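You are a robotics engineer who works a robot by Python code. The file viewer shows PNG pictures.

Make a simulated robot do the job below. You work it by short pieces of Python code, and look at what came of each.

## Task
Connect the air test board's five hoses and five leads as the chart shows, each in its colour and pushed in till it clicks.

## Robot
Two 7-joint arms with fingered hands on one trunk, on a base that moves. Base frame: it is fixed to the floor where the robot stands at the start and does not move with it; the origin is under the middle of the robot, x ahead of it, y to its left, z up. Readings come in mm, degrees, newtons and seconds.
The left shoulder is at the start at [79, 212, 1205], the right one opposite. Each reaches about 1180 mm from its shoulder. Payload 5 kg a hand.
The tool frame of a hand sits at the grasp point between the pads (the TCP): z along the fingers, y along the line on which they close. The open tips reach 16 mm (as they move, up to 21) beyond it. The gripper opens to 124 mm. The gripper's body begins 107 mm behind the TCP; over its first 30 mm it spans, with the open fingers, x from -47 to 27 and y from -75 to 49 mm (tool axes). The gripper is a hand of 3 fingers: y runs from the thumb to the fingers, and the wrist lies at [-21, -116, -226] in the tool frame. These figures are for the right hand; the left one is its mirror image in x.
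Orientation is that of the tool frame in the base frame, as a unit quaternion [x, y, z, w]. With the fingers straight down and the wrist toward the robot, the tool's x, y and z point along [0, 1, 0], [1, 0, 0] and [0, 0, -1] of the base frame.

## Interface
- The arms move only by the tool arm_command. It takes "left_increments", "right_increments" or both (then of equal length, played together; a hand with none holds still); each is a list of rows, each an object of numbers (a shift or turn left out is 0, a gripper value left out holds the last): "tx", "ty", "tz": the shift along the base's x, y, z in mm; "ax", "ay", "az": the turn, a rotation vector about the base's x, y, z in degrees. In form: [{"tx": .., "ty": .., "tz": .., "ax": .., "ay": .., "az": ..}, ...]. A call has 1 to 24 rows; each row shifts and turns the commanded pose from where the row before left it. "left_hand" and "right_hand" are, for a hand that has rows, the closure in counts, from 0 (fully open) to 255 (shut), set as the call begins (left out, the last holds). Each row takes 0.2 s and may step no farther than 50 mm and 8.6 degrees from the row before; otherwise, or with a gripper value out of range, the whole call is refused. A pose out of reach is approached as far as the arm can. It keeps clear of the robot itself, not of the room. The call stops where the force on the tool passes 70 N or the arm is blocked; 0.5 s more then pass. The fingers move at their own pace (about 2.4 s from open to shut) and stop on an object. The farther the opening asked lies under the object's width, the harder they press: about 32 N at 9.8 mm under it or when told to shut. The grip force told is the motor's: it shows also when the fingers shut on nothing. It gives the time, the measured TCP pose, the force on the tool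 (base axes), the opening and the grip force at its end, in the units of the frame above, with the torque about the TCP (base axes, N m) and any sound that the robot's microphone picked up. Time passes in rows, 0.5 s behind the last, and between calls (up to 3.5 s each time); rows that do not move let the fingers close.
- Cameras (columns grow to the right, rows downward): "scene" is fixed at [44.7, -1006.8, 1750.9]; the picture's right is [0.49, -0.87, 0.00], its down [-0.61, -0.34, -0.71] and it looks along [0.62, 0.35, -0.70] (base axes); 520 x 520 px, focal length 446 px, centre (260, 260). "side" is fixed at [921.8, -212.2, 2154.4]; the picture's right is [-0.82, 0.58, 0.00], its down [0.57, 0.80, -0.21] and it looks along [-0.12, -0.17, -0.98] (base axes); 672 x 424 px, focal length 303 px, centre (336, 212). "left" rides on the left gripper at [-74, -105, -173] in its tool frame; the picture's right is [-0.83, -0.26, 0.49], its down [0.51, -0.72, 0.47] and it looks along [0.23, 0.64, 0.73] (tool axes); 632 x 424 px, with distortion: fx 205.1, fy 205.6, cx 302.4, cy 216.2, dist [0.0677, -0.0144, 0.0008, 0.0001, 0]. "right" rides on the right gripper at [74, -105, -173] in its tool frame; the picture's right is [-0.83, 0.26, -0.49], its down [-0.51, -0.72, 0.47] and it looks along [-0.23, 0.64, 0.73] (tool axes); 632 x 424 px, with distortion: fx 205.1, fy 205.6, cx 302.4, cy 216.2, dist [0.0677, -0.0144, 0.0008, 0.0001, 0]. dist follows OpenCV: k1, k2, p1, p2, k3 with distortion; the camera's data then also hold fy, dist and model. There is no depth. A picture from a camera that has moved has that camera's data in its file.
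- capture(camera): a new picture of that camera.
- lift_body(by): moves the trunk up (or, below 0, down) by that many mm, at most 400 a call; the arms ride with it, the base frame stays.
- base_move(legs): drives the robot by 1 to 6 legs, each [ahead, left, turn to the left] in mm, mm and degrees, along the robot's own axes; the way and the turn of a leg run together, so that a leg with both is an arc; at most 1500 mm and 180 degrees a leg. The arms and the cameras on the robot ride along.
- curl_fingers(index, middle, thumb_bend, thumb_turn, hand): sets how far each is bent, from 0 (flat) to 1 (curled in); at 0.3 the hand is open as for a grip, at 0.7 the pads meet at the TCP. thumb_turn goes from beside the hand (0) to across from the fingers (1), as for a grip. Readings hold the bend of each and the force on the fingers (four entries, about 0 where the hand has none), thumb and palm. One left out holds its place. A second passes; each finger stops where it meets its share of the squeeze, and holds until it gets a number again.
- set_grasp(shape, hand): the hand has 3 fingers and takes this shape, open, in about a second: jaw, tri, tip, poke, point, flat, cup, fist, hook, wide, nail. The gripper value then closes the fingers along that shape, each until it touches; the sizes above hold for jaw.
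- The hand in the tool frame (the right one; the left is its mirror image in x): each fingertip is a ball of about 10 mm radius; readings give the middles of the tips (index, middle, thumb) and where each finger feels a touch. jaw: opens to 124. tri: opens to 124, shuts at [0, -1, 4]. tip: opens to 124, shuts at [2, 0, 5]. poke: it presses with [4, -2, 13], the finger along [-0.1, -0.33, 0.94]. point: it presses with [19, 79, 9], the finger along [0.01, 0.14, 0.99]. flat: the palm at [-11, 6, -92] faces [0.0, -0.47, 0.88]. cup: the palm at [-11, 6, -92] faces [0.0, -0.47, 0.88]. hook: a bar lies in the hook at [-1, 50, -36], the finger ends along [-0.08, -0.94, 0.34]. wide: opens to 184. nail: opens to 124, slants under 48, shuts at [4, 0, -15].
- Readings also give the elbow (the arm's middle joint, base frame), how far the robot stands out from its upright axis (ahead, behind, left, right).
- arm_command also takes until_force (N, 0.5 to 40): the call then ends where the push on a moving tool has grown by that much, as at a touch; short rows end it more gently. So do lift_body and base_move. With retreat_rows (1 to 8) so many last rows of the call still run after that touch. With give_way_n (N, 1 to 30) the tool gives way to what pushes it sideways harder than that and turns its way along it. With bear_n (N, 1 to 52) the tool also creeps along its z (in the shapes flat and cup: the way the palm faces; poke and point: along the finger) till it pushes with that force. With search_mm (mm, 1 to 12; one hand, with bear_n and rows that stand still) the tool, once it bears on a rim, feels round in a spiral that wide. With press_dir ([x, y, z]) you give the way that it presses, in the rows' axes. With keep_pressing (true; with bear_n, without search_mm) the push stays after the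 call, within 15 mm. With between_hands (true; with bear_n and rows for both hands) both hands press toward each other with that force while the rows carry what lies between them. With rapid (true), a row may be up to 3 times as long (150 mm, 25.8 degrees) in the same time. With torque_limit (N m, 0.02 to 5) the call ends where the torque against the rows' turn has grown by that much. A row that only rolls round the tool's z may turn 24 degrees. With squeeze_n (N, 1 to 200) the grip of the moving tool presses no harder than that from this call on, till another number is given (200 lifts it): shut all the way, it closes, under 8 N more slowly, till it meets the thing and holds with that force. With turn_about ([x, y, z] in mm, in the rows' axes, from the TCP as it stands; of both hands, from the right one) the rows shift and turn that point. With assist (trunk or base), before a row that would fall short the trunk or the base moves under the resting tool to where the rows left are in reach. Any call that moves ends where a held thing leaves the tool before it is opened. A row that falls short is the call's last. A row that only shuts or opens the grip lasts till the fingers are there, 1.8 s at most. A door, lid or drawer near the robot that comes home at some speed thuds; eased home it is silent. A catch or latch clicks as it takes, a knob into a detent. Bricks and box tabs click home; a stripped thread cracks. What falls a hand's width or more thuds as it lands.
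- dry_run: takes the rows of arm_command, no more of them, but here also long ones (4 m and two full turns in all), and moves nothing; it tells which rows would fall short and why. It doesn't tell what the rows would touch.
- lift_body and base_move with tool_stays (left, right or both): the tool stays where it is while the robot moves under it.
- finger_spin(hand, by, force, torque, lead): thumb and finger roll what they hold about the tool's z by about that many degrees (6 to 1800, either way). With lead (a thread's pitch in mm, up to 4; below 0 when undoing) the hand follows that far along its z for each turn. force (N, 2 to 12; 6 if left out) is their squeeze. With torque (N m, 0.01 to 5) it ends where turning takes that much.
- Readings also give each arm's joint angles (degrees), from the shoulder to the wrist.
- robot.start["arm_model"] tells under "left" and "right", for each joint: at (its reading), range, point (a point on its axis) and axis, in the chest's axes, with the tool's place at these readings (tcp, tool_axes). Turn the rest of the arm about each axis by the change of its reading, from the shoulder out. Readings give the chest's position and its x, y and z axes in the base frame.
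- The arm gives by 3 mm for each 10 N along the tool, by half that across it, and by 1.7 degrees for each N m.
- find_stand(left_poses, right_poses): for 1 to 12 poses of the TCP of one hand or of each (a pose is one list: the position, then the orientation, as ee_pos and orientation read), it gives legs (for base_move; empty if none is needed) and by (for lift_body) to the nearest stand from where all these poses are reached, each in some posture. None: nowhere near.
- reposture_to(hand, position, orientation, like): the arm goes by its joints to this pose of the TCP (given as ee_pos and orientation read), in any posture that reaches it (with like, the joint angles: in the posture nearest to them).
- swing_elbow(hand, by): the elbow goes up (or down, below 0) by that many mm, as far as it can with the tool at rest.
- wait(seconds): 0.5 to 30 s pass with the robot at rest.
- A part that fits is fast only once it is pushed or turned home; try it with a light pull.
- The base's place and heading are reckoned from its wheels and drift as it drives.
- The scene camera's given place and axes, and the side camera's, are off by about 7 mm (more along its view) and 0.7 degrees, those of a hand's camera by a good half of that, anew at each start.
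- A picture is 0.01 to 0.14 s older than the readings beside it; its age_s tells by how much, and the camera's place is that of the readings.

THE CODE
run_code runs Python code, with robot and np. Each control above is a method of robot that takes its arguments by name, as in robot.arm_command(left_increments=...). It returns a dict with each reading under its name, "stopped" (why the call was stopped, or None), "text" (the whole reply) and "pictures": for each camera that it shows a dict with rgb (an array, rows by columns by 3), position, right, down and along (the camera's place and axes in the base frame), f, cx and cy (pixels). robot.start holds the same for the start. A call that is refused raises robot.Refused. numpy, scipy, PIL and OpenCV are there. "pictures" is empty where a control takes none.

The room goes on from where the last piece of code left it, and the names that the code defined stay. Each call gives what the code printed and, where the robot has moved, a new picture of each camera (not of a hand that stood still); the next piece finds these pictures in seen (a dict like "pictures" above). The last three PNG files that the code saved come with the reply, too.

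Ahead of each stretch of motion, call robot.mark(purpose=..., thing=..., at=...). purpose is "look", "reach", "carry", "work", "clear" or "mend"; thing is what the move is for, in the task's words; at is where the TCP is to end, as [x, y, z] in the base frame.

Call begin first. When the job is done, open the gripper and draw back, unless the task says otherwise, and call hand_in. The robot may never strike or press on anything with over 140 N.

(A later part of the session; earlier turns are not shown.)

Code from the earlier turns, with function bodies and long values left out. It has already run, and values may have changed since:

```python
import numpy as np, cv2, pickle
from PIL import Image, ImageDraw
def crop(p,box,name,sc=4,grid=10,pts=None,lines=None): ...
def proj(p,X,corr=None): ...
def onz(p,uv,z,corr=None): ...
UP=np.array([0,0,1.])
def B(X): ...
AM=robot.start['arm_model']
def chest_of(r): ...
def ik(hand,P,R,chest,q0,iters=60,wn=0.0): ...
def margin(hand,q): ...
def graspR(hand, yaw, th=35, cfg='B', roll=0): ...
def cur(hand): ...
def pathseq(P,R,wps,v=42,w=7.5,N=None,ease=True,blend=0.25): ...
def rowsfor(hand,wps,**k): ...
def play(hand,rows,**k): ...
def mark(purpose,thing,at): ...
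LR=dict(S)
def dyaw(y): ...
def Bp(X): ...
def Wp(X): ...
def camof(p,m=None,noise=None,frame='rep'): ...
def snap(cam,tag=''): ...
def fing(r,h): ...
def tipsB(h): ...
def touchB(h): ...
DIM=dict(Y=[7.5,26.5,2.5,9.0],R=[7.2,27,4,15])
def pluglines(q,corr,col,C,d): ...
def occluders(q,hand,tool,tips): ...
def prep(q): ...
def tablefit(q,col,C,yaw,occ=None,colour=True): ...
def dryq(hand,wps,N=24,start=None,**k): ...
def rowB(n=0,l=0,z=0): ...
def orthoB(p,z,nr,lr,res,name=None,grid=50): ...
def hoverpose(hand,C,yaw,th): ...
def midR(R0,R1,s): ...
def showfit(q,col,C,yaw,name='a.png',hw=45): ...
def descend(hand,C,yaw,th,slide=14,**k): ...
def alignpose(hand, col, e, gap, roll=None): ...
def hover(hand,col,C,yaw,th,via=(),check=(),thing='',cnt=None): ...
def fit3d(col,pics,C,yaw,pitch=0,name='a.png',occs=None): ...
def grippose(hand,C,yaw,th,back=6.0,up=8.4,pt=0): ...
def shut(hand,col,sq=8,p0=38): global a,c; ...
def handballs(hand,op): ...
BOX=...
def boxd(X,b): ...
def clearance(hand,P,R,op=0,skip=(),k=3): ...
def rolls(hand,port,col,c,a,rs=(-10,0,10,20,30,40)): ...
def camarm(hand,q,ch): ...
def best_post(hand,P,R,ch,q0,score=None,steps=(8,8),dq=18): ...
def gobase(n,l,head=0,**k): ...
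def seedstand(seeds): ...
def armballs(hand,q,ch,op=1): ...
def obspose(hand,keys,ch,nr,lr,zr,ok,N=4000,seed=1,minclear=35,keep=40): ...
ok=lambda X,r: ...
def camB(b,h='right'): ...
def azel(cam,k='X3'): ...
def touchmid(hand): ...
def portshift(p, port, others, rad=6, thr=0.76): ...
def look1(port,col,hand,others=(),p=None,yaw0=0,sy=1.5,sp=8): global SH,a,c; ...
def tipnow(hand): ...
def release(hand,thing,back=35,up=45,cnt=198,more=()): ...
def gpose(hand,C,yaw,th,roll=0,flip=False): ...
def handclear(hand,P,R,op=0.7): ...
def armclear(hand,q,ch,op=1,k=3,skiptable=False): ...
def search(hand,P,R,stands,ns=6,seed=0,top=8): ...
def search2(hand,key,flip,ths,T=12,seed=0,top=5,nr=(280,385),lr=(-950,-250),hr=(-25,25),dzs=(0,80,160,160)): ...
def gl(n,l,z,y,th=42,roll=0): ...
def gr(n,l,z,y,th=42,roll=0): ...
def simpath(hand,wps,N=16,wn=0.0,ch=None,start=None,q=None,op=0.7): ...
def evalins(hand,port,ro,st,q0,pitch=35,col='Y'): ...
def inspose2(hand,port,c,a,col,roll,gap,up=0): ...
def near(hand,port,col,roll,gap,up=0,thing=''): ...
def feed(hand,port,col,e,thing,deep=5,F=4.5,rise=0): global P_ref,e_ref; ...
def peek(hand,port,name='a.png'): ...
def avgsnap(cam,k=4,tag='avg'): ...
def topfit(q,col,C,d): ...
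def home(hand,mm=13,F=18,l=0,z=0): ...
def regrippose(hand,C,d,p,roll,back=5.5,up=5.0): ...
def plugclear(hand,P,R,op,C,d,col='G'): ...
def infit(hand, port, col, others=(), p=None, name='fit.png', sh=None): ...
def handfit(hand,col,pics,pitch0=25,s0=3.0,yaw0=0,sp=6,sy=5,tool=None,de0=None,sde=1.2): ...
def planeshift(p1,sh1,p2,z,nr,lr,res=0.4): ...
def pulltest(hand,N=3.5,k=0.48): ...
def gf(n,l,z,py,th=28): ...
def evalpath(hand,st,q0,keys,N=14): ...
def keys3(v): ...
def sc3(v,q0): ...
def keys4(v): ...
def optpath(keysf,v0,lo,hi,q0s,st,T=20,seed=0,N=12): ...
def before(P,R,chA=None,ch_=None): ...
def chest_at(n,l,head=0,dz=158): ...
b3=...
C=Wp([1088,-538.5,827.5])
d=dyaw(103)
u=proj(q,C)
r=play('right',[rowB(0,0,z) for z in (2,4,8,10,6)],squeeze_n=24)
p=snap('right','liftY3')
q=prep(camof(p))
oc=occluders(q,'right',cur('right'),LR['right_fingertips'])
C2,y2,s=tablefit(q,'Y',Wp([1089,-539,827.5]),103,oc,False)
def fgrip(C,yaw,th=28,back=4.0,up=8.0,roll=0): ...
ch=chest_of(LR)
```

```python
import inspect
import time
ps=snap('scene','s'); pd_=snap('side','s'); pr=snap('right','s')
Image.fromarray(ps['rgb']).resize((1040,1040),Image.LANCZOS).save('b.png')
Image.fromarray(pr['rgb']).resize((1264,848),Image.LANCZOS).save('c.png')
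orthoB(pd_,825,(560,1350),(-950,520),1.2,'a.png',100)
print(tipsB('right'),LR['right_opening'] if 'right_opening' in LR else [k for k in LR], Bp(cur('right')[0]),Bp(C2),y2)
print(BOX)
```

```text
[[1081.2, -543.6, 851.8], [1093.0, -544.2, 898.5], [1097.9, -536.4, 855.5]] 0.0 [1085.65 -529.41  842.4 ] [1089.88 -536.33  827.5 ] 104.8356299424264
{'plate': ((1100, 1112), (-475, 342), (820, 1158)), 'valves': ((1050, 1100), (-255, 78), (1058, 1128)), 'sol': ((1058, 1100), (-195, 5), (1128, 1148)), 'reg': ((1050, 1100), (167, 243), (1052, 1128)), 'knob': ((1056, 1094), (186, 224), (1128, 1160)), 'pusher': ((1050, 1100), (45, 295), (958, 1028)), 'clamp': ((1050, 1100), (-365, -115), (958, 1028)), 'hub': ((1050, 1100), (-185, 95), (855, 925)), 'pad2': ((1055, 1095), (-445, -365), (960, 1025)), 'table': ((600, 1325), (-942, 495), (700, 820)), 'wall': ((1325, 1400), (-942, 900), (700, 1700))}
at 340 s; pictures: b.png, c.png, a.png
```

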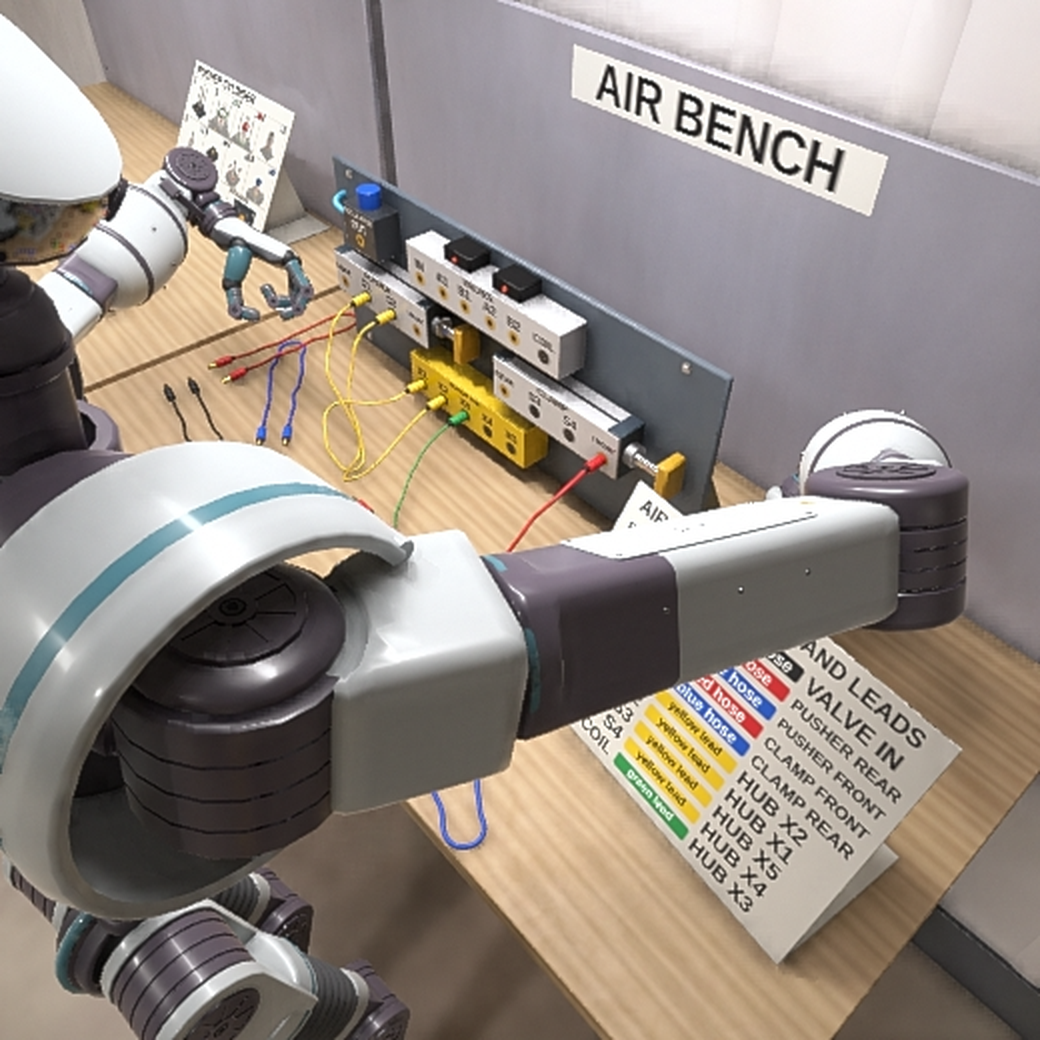

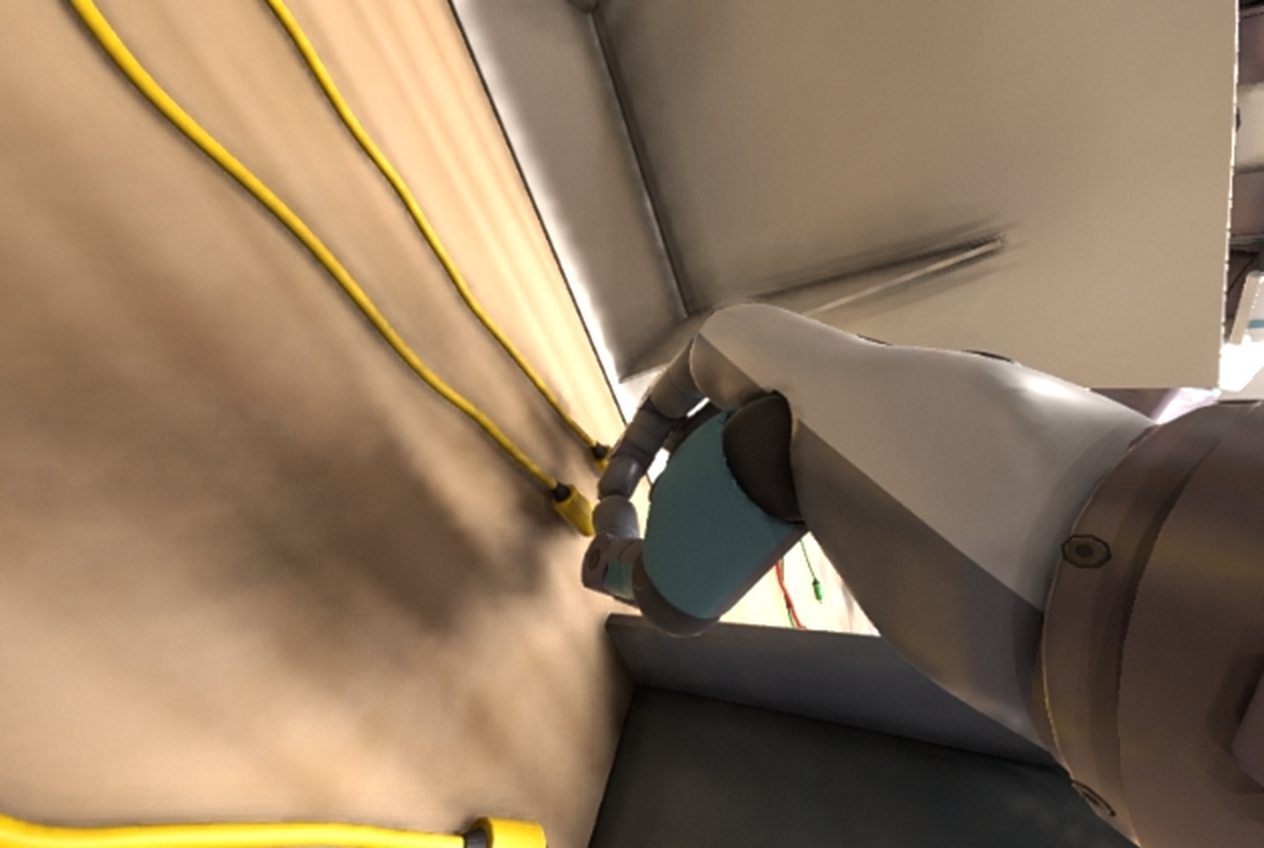

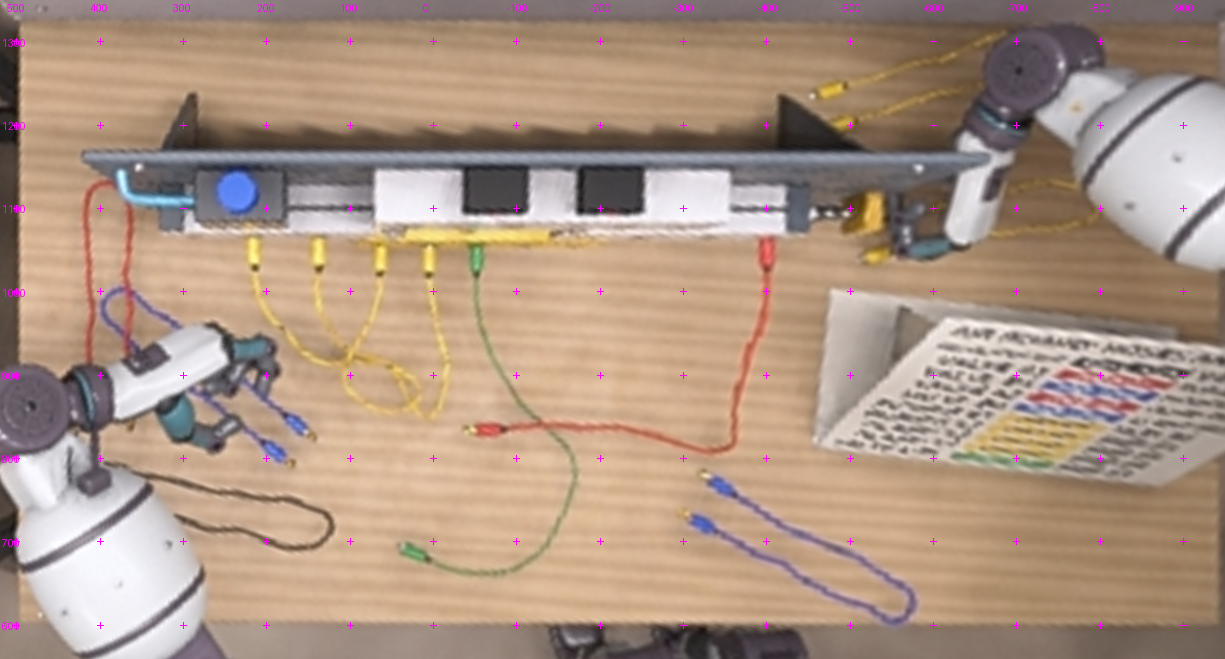

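```python
print({k:v for k,v in LR.items() if k.startswith('right') or k.startswith('robot')})
for yw,th in ((100,28),(98,24),(97,20),(102,26),(104,28)):
    Pg,Rg=fgrip(C2,yw,th,back=3,up=5.5,roll=-7)
    print(yw,th,Bp(Pg),dryq('right',[(Pg,Rg)]))
    simpath('right',[(Pg,Rg)],N=3,op=0.3)
print(DIM)
```

```text
{'right_ee_pos': [845.2, -880.3, 842.4], 'right_orientation': [-0.641, 0.729, 0.158, 0.182], 'right_force': [0.4, 0.4, 0.0], 'right_moment': [-0.01, 0.0, 0.0], 'right_opening': 0.0, 'right_grip_force': 12.8, 'right_shape': 'nail', 'right_bend': [0.75, 0.93, 0.54, 1.0], 'right_finger forces': [0.0, 0.0, 0.1, 0.1, 0.1, 0.0], 'right_fingertips': [[6.9, 7.5, -14.3], [-12.1, -4.0, -57.1], [2.3, -10.4, -16.0]], 'right_joint angles': [87.0, 26.4, -117.3, 53.6, -43.5, 89.4, 1.6], 'right_elbow': [568.6, -1039.2, 1275.0], 'robot x, y, heading': [224.6, -561.6, -12.5], "right joints allow a turn about the tool's z of": [360.0, -290.0], 'right_mean force': [-0.26, -1.82, 4.75], 'right_touch': [[3.5, 34.6, -10.0], None, [2.4, -9.7, -7.3]]}
100 28 [1084.76 -529.28  822.38] every row is in reach
  worst ((19, 'wall', 'fore0'), array([1085., -529.,  822.]), array([  83.,   21., -117.,   41.,  -40.,   98.,    1.]), np.float64(0.0), array([ 883., -732., 1240.]))
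  end ((19, 'wall', 'fore0'), array([1085., -529.,  822.]), array([  83.,   21., -117.,   41.,  -40.,   98.,    1.]), np.float64(0.0), array([ 883., -732., 1240.])) max err 0.0
98 24 [1085.03 -529.9   821.66] every row is in reach
  worst ((22, 'wall', 'fore0'), array([1085., -530.,  822.]), array([  84.,   21., -118.,   43.,  -41.,   96.,    6.]), np.float64(0.0), array([ 885., -732., 1247.]))
  end ((22, 'wall', 'fore0'), array([1085., -530.,  822.]), array([  84.,   21., -118.,   43.,  -41.,   96.,    6.]), np.float64(0.0), array([ 885., -732., 1247.])) max err 0.0
97 20 [1085.16 -530.66  820.99] every row is in reach
  worst ((24, 'wall', 'fore0'), array([1085., -531.,  821.]), array([  85.,   21., -120.,   44.,  -42.,   95.,    9.]), np.float64(0.0), array([ 887., -728., 1252.]))
  end ((24, 'wall', 'fore0'), array([1085., -531.,  821.]), array([  85.,   21., -120.,   44.,  -42.,   95.,    9.]), np.float64(0.0), array([ 887., -728., 1252.])) max err 0.0
102 26 [1084.55 -529.85  822.02] every row is in reach
  worst ((18, 'wall', 'fore0'), array([1085., -530.,  822.]), array([  83.,   20., -118.,   41.,  -41.,   98.,    1.]), np.float64(0.0), array([ 885., -723., 1242.]))
  end ((18, 'wall', 'fore0'), array([1085., -530.,  822.]), array([  83.,   20., -118.,   41.,  -41.,   98.,    1.]), np.float64(0.0), array([ 885., -723., 1242.])) max err 0.0
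104 28 [1084.28 -529.65  822.38] every row is in reach
  worst ((15, 'wall', 'fore0'), array([1084., -530.,  822.]), array([  83.,   20., -118.,   39.,  -41.,  100.,   -2.]), np.float64(0.0), array([ 884., -719., 1238.]))
  end ((15, 'wall', 'fore0'), array([1084., -530.,  822.]), array([  83.,   20., -118.,   39.,  -41.,  100.,   -2.]), np.float64(0.0), array([ 884., -719., 1238.])) max err 0.0
{'Y': [7.3, 28, 2.4, 9.5], 'R': [7.2, 27, 4, 15], 'G': [7.3, 28, 2.4, 9.5], 'B': [7.2, 27, 4, 15], 'K': [7.2, 27, 4, 15]}
at 340 s; pictures: scene, side
```

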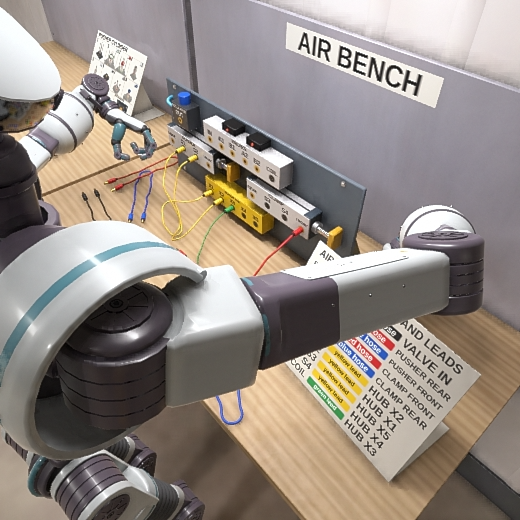

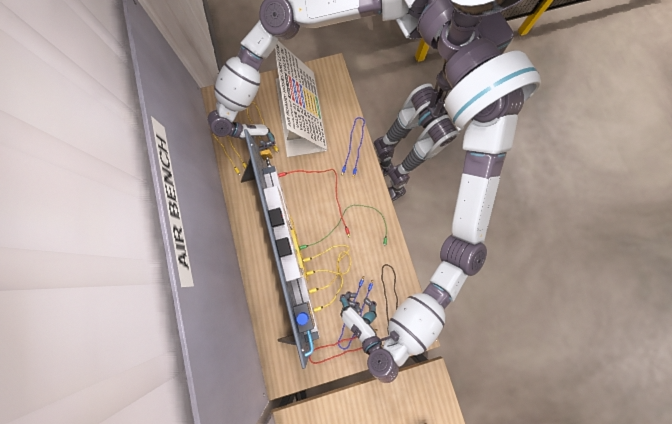

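```python
Pg,Rg=fgrip(C2,100,25,back=3,up=5.5,roll=-7)
mark('mend','yellow lead (plug Y3b)',Pg)
P,R=cur('right')
rows=rowsfor('right',[(Pg+UP*17,midR(R,Rg,0.8)),(Pg+UP*12,Rg),(Pg,Rg)],v=5,w=2.5,blend=0.2)
print(len(rows))
r=play('right',rows,right_hand=198,until_force=6); print(B(cur('right')[0]-Pg),tipsB('right'),touchB('right')); fing(r,'right')
p=snap('right','pre'); q=camof(p); oc=occluders(q,'right',cur('right'),LR['right_fingertips'])
C,y_,s=tablefit(q,'Y',C2,y2,oc,colour=False); print(Bp(C),y_,s); showfit(q,'Y',C,y_)
```

```text
8
stopped: None | t 342.0
  right B [1097.76 -532.82  823.8 ] F [ 0.45 -0.36 -0.3 ] open 26.2 grip 0.1 q [83.2, 20.7, -117.6, 41.8, -41.2, 97.2, 3.2] el [ 898. -732. 1244.]
   ["right joints allow a turn about the tool's z of: [350.0, -290.0]"]
[0.49 0.   1.96] [[1065.7, -542.8, 837.5], [1098.7, -540.0, 879.1], [1112.9, -534.6, 833.5]] [[1053.6, -542.9, 835.5], None, [1096.3, -533.3, 828.2]]
  tips [[3.8, 23.0, -14.0], [-12.9, -4.7, -56.1], [3.0, -25.0, -15.6]] ff [0.1, 0.1, 0.0, 0.0, 0.1, 0.0] bend [0.71, 0.93, 0.5, 1.0] mom [0.01 0.06 0.02]
[1089.24 -534.92  827.5 ] 104.22470469065999 168.9913166153495
at 342 s; pictures: scene, right, side, a.png
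```

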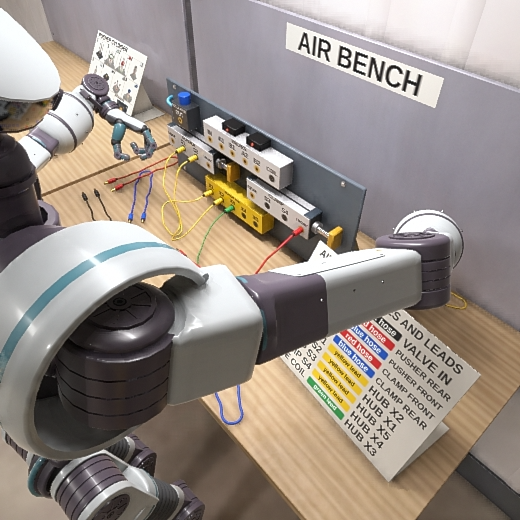

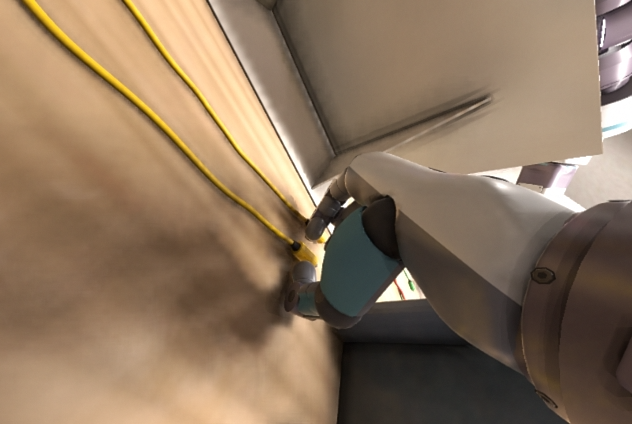

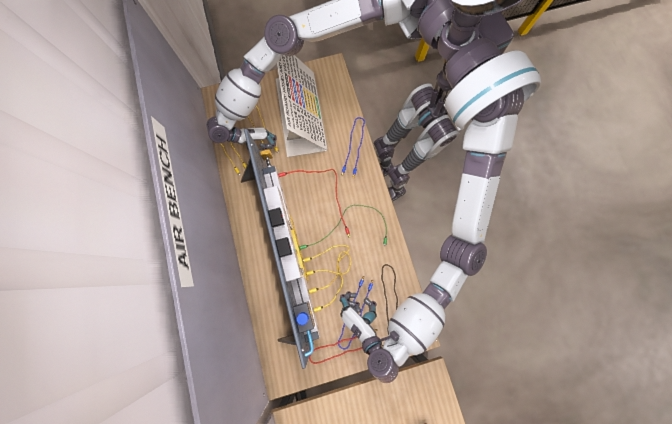

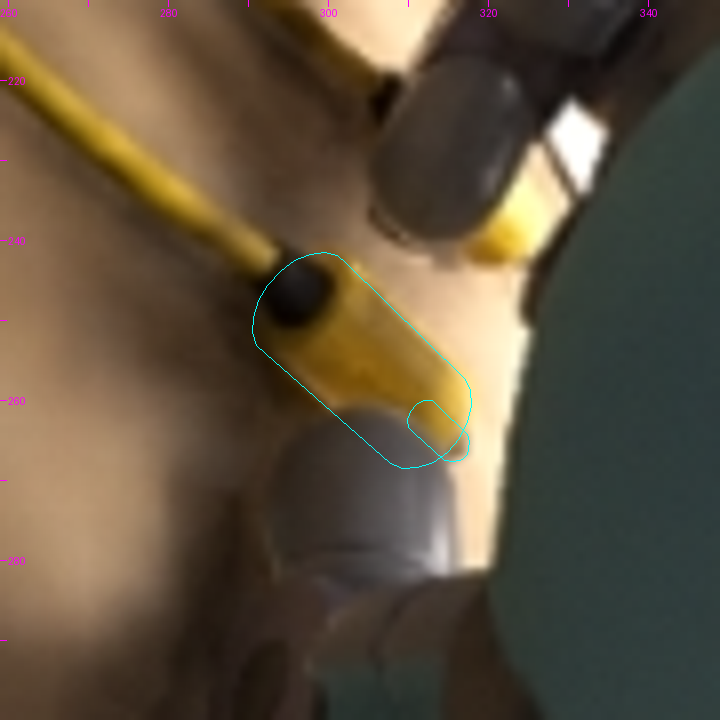

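```python
r=play('right',[rowB(0,0.4,-1.2)]*2,until_force=2.5); print(tipsB('right'))
r=play('right',[dict(tz=0)]*2,right_hand=255,squeeze_n=11); fing(r,'right'); print(tipsB('right'),touchB('right'))
p=snap('right','shut'); q=camof(p); oc=occluders(q,'right',cur('right'),LR['right_fingertips'])
C,y_,s=tablefit(q,'Y',C,y_,oc,colour=False); print(Bp(C),y_,s); showfit(q,'Y',C,y_)
```

```text
stopped: None | t 342.9
  right B [1097.48 -532.93  821.1 ] F [-0.16 -1.02  2.2 ] open 28.4 grip 0.0 q [83.1, 20.7, -117.6, 41.7, -41.3, 97.1, 3.2] el [ 896. -731. 1244.]
   ['right_touch: [-, -, [9.5, -27.9, -6.5]]', "right joints allow a turn about the tool's z of: [350.0, -290.0]"]
[[1065.5, -543.6, 835.3], [1098.4, -540.1, 876.4], [1111.9, -534.7, 830.7]]
stopped: None | t 345.0
  right B [1097.44 -532.83  821.1 ] F [0.74 0.59 1.1 ] open 7.7 grip 6.4 q [83.1, 20.7, -117.6, 41.7, -41.3, 97.0, 3.2] el [ 897. -729. 1246.]
   ['left_mean force: [-0.16, 0.07, 0.01]', 'right_mean force: [-0.15, -0.11, 0.42]', 'right_touch: [[1.8, 5.0, -9.0], -, [2.9, -9.3, -10.7]]', "right joints allow a turn about the tool's z of: [350.0, -290.0]"]
  tips [[6.3, 12.6, -13.3], [-12.1, -4.8, -65.3], [2.8, -17.4, -17.6]] ff [5.2, 0.1, 0.0, 0.0, 5.3, 0.0] bend [0.74, 0.98, 0.5, 1.0] mom [-0.02  0.    0.  ]
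[[1075.7, -543.0, 831.9], [1100.2, -544.4, 884.3], [1105.5, -536.5, 833.6]] [[1081.9, -536.0, 829.0], None, [1096.3, -535.2, 828.4]]
[1090.03 -536.32  827.5 ] 103.36959619868482 68.55387037968389
at 345 s; pictures: scene, right, side, a.png
```

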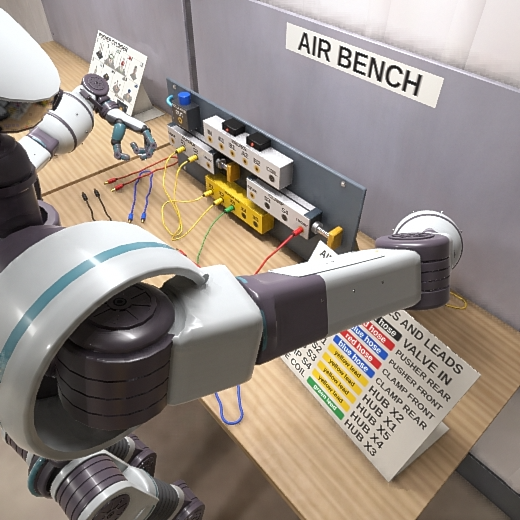

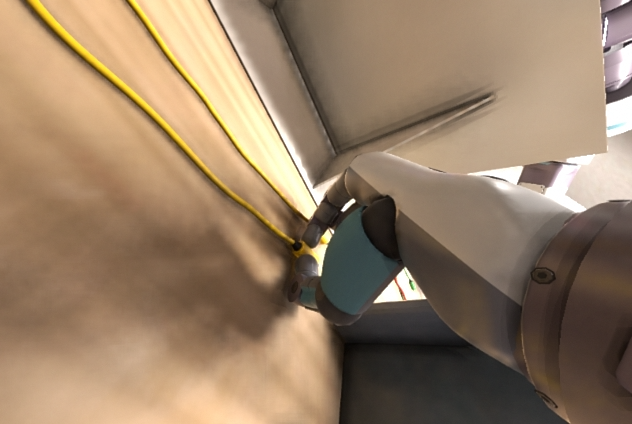

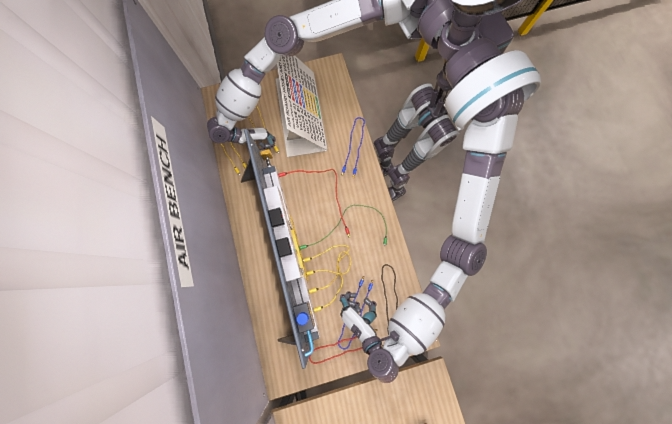

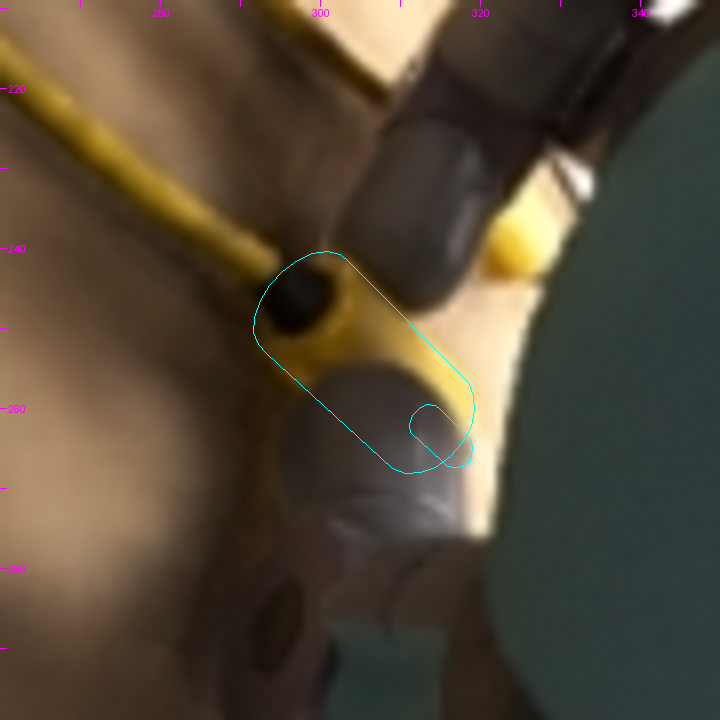

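```python
mark('carry','yellow lead from behind the chart to the front of the board',Wp([720,-80,830]))
r=play('right',[rowB(0,0,3),rowB(0,0,5),rowB(-1,0,8),rowB(-2,0,12),rowB(-3,0,16)],right_hand=255,squeeze_n=22); fing(r,'right'); print(tipsB('right'),touchB('right'))
p=snap('right','lift'); crop(p,(250,200,360,300),'a.png',8)
```

```text
stopped: None | t 346.6
  right B [1091.14 -532.5   864.3 ] F [0.62 0.34 0.  ] open 6.0 grip 18.9 q [87.2, 24.6, -116.9, 50.4, -41.3, 96.2, 7.6] el [ 897. -763. 1275.]
   ['right_touch: [[0.9, 4.4, -7.5], -, [-0.9, -9.4, -6.9]]', "right joints allow a turn about the tool's z of: [350.0, -290.0]"]
  tips [[6.3, 12.6, -13.3], [-11.8, -2.6, -71.1], [2.7, -16.8, -16.1]] ff [17.2, 0.0, 0.0, 0.1, 17.0, 0.0] bend [0.74, 1.0, 0.5, 1.0] mom [-0.04  0.    0.03]
[[1069.4, -542.7, 875.1], [1092.7, -547.0, 932.9], [1098.3, -535.6, 875.6]] [[1075.8, -534.1, 871.2], None, [1089.0, -529.9, 869.8]]
at 347 s; pictures: scene, right, side, a.png
```

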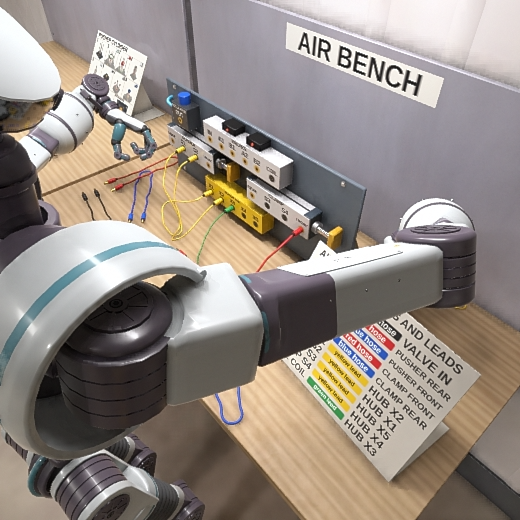

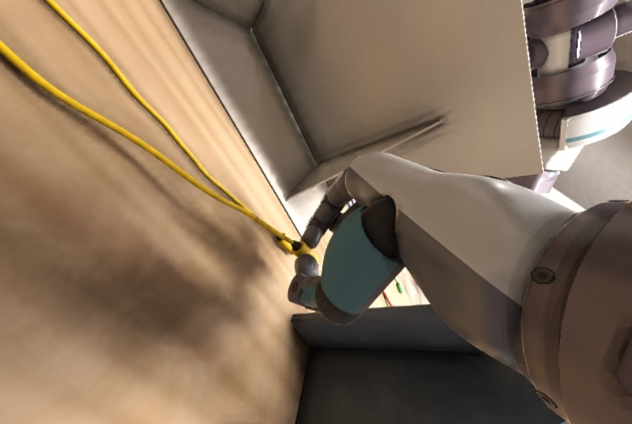

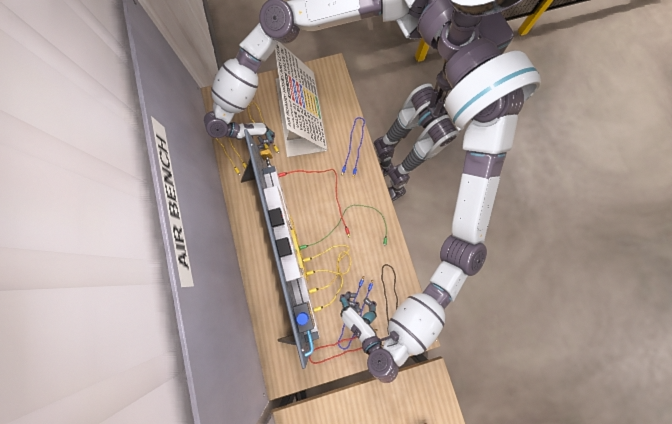

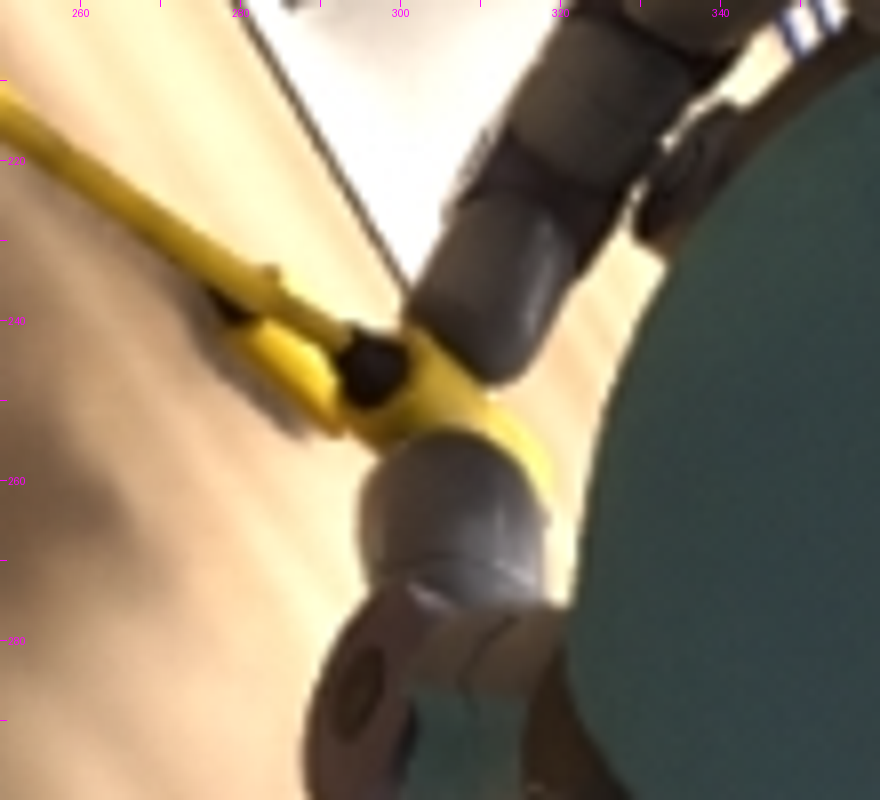

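```python
v=b3[1]
def kk(zt=1560):
    return [gf(1080,-545,980,100,28),gf(1065,-530,1250,v[1],v[2]),gf(1020,-480,zt-30,v[3],v[4]),gf(975,-370,zt,75,78),gf(930,-280,zt-30,v[5],v[6]),gf(920,-270,1390,v[5],v[6]-8)]
for zt in (1540,1580,1620):
    K=kk(zt); print(zt,dryq('right',K)); o=simpath('right',K,N=20,op=0.2)
    print([ (int(x[1][2]),round(margin('right',x[2])),round(camarm('right',x[2],chest_of(LR))[1]),x[0][0]) for x in o])
print(AM['right']['range'])
```

```text
1540 every row is in reach
  worst ((36, 'wall', 'fore0'), array([1079., -537.,  917.]), array([  92.,   30., -116.,   60.,  -42.,   94.,   10.]), np.float64(0.0), array([ 881., -800., 1317.]))
  end ((251, 'chart', 'cam'), array([ 920., -270., 1390.]), array([ 119.,   50., -103.,  127.,  -14.,    7.,   33.]), np.float64(0.0), array([ 790., -946., 1488.])) max err 0.0
[(917, 21, 107, 36), (969, 23, 108, 46), (1022, 25, 107, 58), (1074, 29, 107, 56), (1127, 33, 106, 67), (1179, 37, 104, 74), (1232, 40, 103, 104), (1284, 39, 102, 137), (1335, 32, 103, 125), (1386, 25, 103, 113), (1437, 19, 103, 102), (1488, 13, 103, 91), (1518, 21, 104, 119), (1527, 36, 106, 163), (1536, 47, 107, 211), (1532, 37, 107, 265), (1521, 28, 106, 321), (1494, 20, 103, 317), (1442, 18, 103, 289), (1390, 17, 103, 251)]
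1580 every row is in reach
  worst ((37, 'wall', 'fore0'), array([1079., -537.,  920.]), array([  92.,   30., -116.,   60.,  -42.,   94.,   10.]), np.float64(0.0), array([ 880., -802., 1320.]))
  end ((251, 'chart', 'cam'), array([ 920., -270., 1390.]), array([ 118.,   50., -103.,  127.,  -15.,    7.,   34.]), np.float64(0.0), array([ 790., -946., 1487.])) max err 0.0
[(920, 21, 107, 37), (977, 23, 108, 48), (1033, 26, 107, 61), (1090, 30, 106, 60), (1146, 34, 105, 67), (1203, 39, 104, 85), (1259, 41, 102, 124), (1315, 35, 102, 132), (1370, 29, 102, 121), (1425, 22, 102, 110), (1480, 16, 102, 99), (1535, 10, 101, 91), (1560, 23, 103, 129), (1570, 39, 105, 178), (1577, 46, 107, 231), (1567, 35, 107, 291), (1553, 26, 105, 351), (1503, 20, 104, 329), (1446, 18, 103, 295), (1390, 17, 103, 251)]
1620 every row is in reach
  worst ((38, 'wall', 'fore0'), array([1079., -538.,  924.]), array([  93.,   30., -116.,   61.,  -42.,   93.,   10.]), np.float64(0.0), array([ 880., -805., 1323.]))
  end ((251, 'chart', 'cam'), array([ 920., -270., 1390.]), array([ 118.,   50., -103.,  127.,  -16.,    7.,   35.]), np.float64(0.0), array([ 790., -946., 1486.])) max err 0.0
[(924, 22, 107, 38), (985, 23, 108, 49), (1045, 27, 107, 58), (1106, 31, 106, 67), (1166, 36, 105, 69), (1226, 40, 103, 100), (1286, 39, 102, 138), (1346, 32, 102, 128), (1405, 26, 101, 117), (1465, 19, 100, 107), (1524, 13, 100, 97), (1582, 9, 99, 93), (1602, 25, 102, 139), (1613, 42, 105, 192), (1615, 45, 107, 252), (1602, 34, 107, 316), (1571, 24, 105, 363), (1511, 21, 104, 339), (1450, 19, 103, 300), (1390, 17, 103, 251)]
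[[-66.0, 170.0], [-23.0, 147.0], [-147.0, 147.0], [2.0, 144.0], [-164.0, 164.0], [-115.0, 115.0], [-172.0, 172.0]]
at 347 s; pictures: scene, side
```

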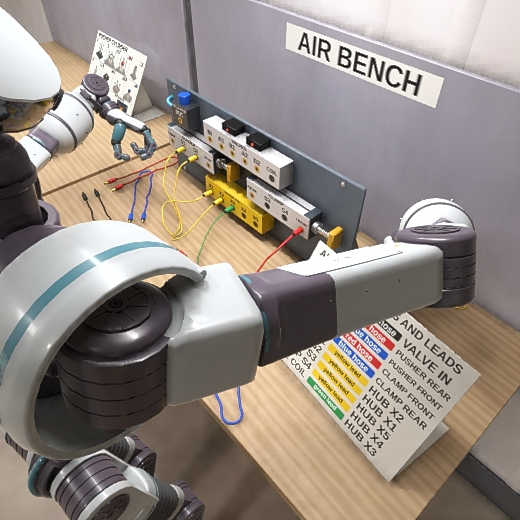

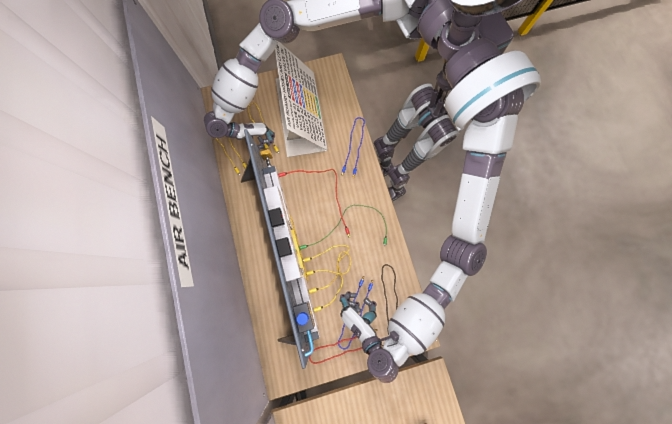

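```python
K=kk(1600); K[2]=gf(1020,-490,1575,88,66)
print(dryq('right',K)); o=simpath('right',K,N=20,op=0.2); print([round(margin('right',x[2])) for x in o])
rows=rowsfor('right',K[:3],v=38,w=7); print(len(rows))
r=play('right',rows,right_hand=255,squeeze_n=22); fing(r,'right')
ps=snap('scene','s'); crop(ps,(260,40,520,360),'a.png',3)
```

```text
every row is in reach
  worst ((37, 'wall', 'fore0'), array([1079., -537.,  921.]), array([  93.,   30., -116.,   60.,  -42.,   94.,   10.]), np.float64(0.0), array([ 880., -803., 1320.]))
  end ((251, 'chart', 'cam'), array([ 920., -270., 1390.]), array([ 118.,   50., -102.,  127.,  -17.,    7.,   35.]), np.float64(0.0), array([ 791., -946., 1485.])) max err 0.0
[21, 23, 26, 30, 34, 39, 41, 38, 34, 30, 26, 23, 29, 44, 44, 34, 24, 21, 18, 17]
21
stopped: None | t 351.4
  right B [1032.62 -493.37 1575.4 ] F [-0.35  0.08 -1.  ] open 5.1 grip 21.6 q [121.8, 46.8, -90.3, 76.3, -5.9, 94.5, 35.3] el [ 806. -930. 1525.]
   ['right_touch: [[0.5, 5.4, -5.7], -, [-0.4, -9.7, -6.9]]', "right joints allow a turn about the tool's z of: [150.0, -220.0]"]
  tips [[6.6, 11.8, -13.2], [-11.8, -2.6, -71.1], [2.7, -16.8, -16.1]] ff [17.6, 0.0, 0.0, 0.0, 17.5, 0.0] bend [0.74, 1.0, 0.5, 1.0] mom [-0.    0.01  0.01]
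at 351 s; pictures: scene, right, side, a.png
```

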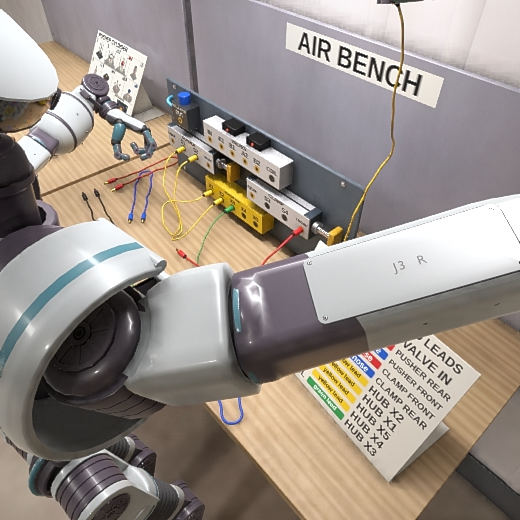

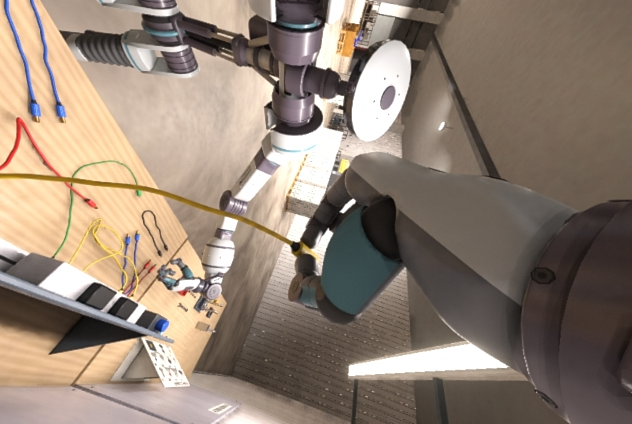

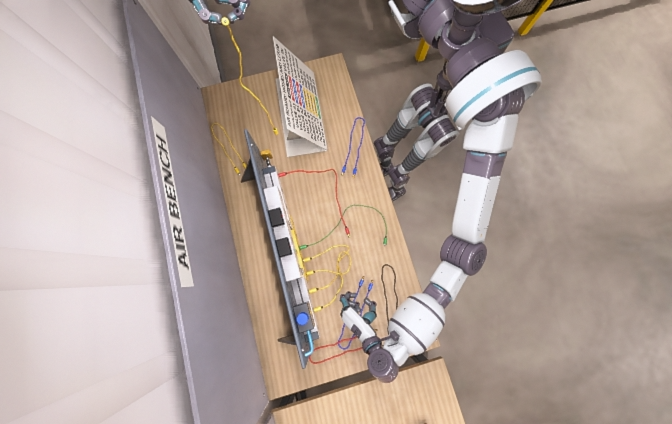

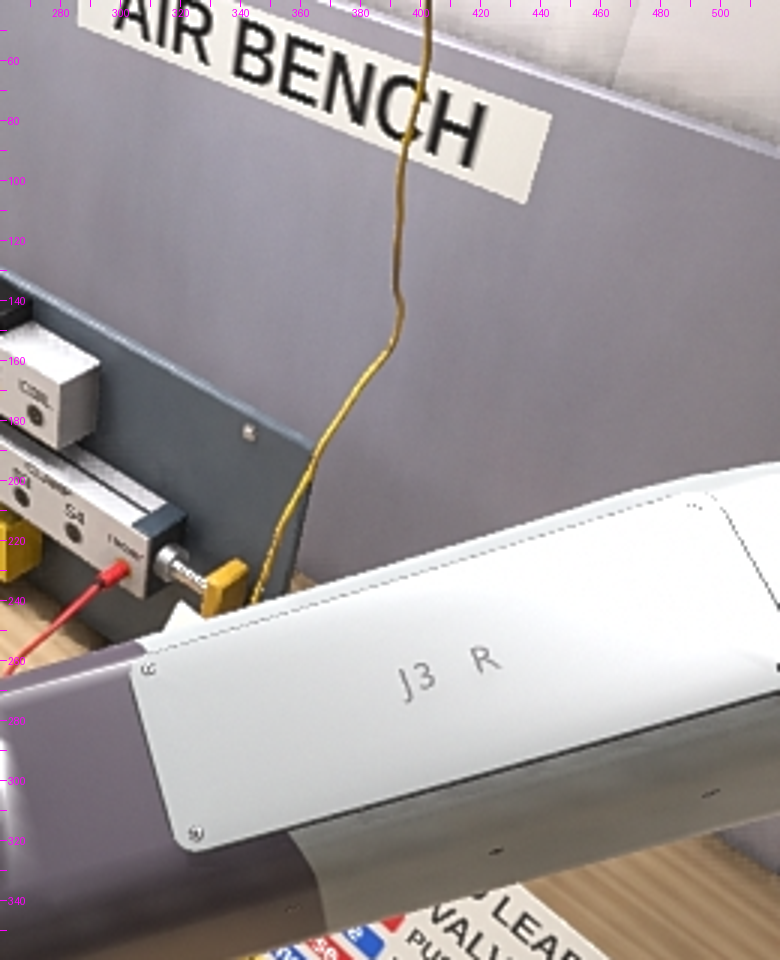

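```python
pd_=snap('side','s'); q=camof(pd_)
crop(pd_,(200,0,330,170),'a.png',6)
for z in (990,1020,1050): print(z,Bp(onz(q,(276,131.5),z)))
```

```text
990 [1013.09 -526.13  990.  ]
1020 [1011.26 -509.75 1020.  ]
1050 [1009.43 -493.38 1050.  ]
at 355 s; pictures: a.png
```

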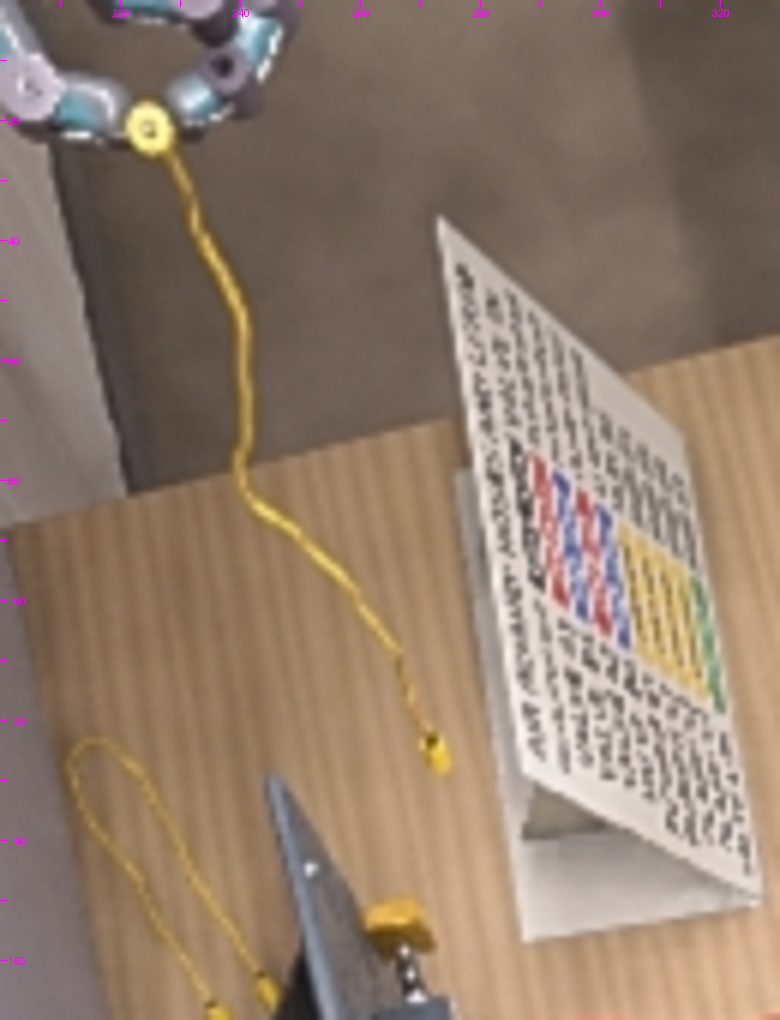

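```python
def lay3(v):
    return [cur('right'),gf(985,-370,1600,75,76),gf(965,-245,1560,v[0],v[1]),gf(965,-235,1410,v[0],v[1]-5),gf(860,-205,1345,v[2],v[3]),gf(790,-200,1170,v[4],v[5]),gf(765,-110,980,v[6],v[7]),gf(770,25,850,v[8],25)]
def evalp(hand,q0,keys,N=14):
    ch_=chest_of(LR); q=np.array(q0,float); worst=(999,)
    for p_,r_ in pathseq(*keys[0],keys[1:],N=N,ease=False):
        q,e=ik(hand,p_,r_,ch_,q,14,0.0); cl=[x for x in armclear(hand,q,ch_,0.7,4,True) if x[2] not in('index','thumb','middle','palm','cam')]; cl=cl[0] if cl else (99,'','')
        ca=camarm(hand,q,ch_); sc=min(cl[0],4*margin(hand,q)-5*e,99 if ca[0]<-20 else (ca[1]-70)*2.5)
        if sc<worst[0]: worst=(sc,np.round(Bp(p_)).tolist(),np.round(q).tolist(),cl,ca)
    return worst
for v in ([55,82,70,65,100,42,105,30,95],[60,75,75,60,95,40,100,30,95],[52,85,70,70,110,45,110,32,100],[70,70,80,55,90,40,95,30,95]):
    K=lay3(v); print(v,evalp('right',LR['right_joint angles'],K,20),dryq('right',K[1:]))
o=simpath('right',K[1:],N=20,op=0.2)
for x in o: print(x[1],x[2],x[4])
```

```text
[55, 82, 70, 65, 100, 42, 105, 30, 95] (np.float64(17.496524805268376), [770.0, 25.0, 850.0], [90.0, -19.0, -126.0, 61.0, -26.0, 53.0, 41.0], (79, 'valves', 'fore160'), (15, 106)) every row is in reach
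[60, 75, 75, 60, 95, 40, 100, 30, 95] (np.float64(18.437977268406648), [770.0, 25.0, 850.0], [90.0, -18.0, -126.0, 61.0, -27.0, 53.0, 41.0], (79, 'valves', 'fore160'), (16, 106)) every row is in reach
[52, 85, 70, 70, 110, 45, 110, 32, 100] (np.float64(13.84983798245661), [770.0, 25.0, 850.0], [88.0, -20.0, -125.0, 58.0, -28.0, 58.0, 38.0], (77, 'valves', 'fore160'), (17, 106)) every row is in reach
[70, 70, 80, 55, 90, 40, 95, 30, 95] (np.float64(18.75765171159844), [770.0, 25.0, 850.0], [89.0, -18.0, -125.0, 61.0, -27.0, 53.0, 42.0], (79, 'valves', 'fore160'), (16, 106)) every row is in reach
  worst ((78, 'valves', 'fore160'), array([769., -15., 888.]), array([  95.,  -12., -124.,   73.,  -27.,   49.,   43.]), np.float64(0.0), array([ 865., -461., 1334.]))
  end ((79, 'valves', 'fore160'), array([770.,  25., 850.]), array([  89.,  -18., -125.,   61.,  -27.,   53.,   42.]), np.float64(0.0), array([ 836., -415., 1294.])) max err 0.0
[1005. -438. 1586.] [122.  48. -90.  84.  -5.  81.  36.] [ 786. -935. 1522.]
[ 990. -386. 1596.] [122.  48. -89.  91.  -5.  67.  36.] [ 785. -935. 1524.]
[ 979. -333. 1588.] [123.  45. -90.  95.  -7.  58.  38.] [ 795. -918. 1534.]
[ 971. -281. 1571.] [124.  41. -92.  96.  -8.  52.  41.] [ 807. -889. 1549.]
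[ 965. -244. 1535.] [124.  38. -94.  98. -10.  47.  43.] [ 818. -868. 1553.]
[ 965. -240. 1480.] [122.  38. -96. 101. -12.  45.  41.] [ 825. -868. 1535.]
[ 963. -235. 1425.] [119.  38. -99. 103. -13.  43.  40.] [ 832. -867. 1518.]
[ 927. -224. 1386.] [ 119.   37. -101.  106.  -14.   43.   41.] [ 838. -855. 1519.]
[ 881. -211. 1358.] [ 120.   34. -102.  109.  -15.   44.   43.] [ 844. -836. 1527.]
[ 848. -204. 1315.] [ 120.   32. -105.  111.  -17.   44.   43.] [ 852. -816. 1528.]
[ 827. -203. 1264.] [ 119.   29. -108.  111.  -19.   45.   43.] [ 861. -795. 1523.]
[ 807. -201. 1212.] [ 117.   26. -111.  112.  -21.   45.   44.] [ 871. -769. 1515.]
[ 790. -194. 1161.] [ 115.   22. -114.  111.  -23.   44.   44.] [ 882. -735. 1504.]
[ 782. -172. 1111.] [ 113.   16. -116.  108.  -24.   43.   44.] [ 893. -691. 1485.]
[ 776. -148. 1061.] [ 110.   11. -118.  103.  -25.   43.   43.] [ 900. -646. 1461.]
[ 769. -125. 1011.] [ 106.    6. -120.   98.  -26.   43.   43.] [ 901. -601. 1434.]
[766. -94. 965.] [ 103.   -0. -122.   92.  -27.   44.   43.] [ 896. -554. 1403.]
[767. -55. 927.] [  99.   -6. -123.   83.  -27.   46.   43.] [ 885. -507. 1370.]
[769. -15. 888.] [  95.  -12. -124.   73.  -27.   49.   43.] [ 865. -461. 1334.]
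[770.  25. 850.] [  89.  -18. -125.   61.  -27.   53.   42.] [ 836. -415. 1294.]
at 355 s; pictures: scene, side
```

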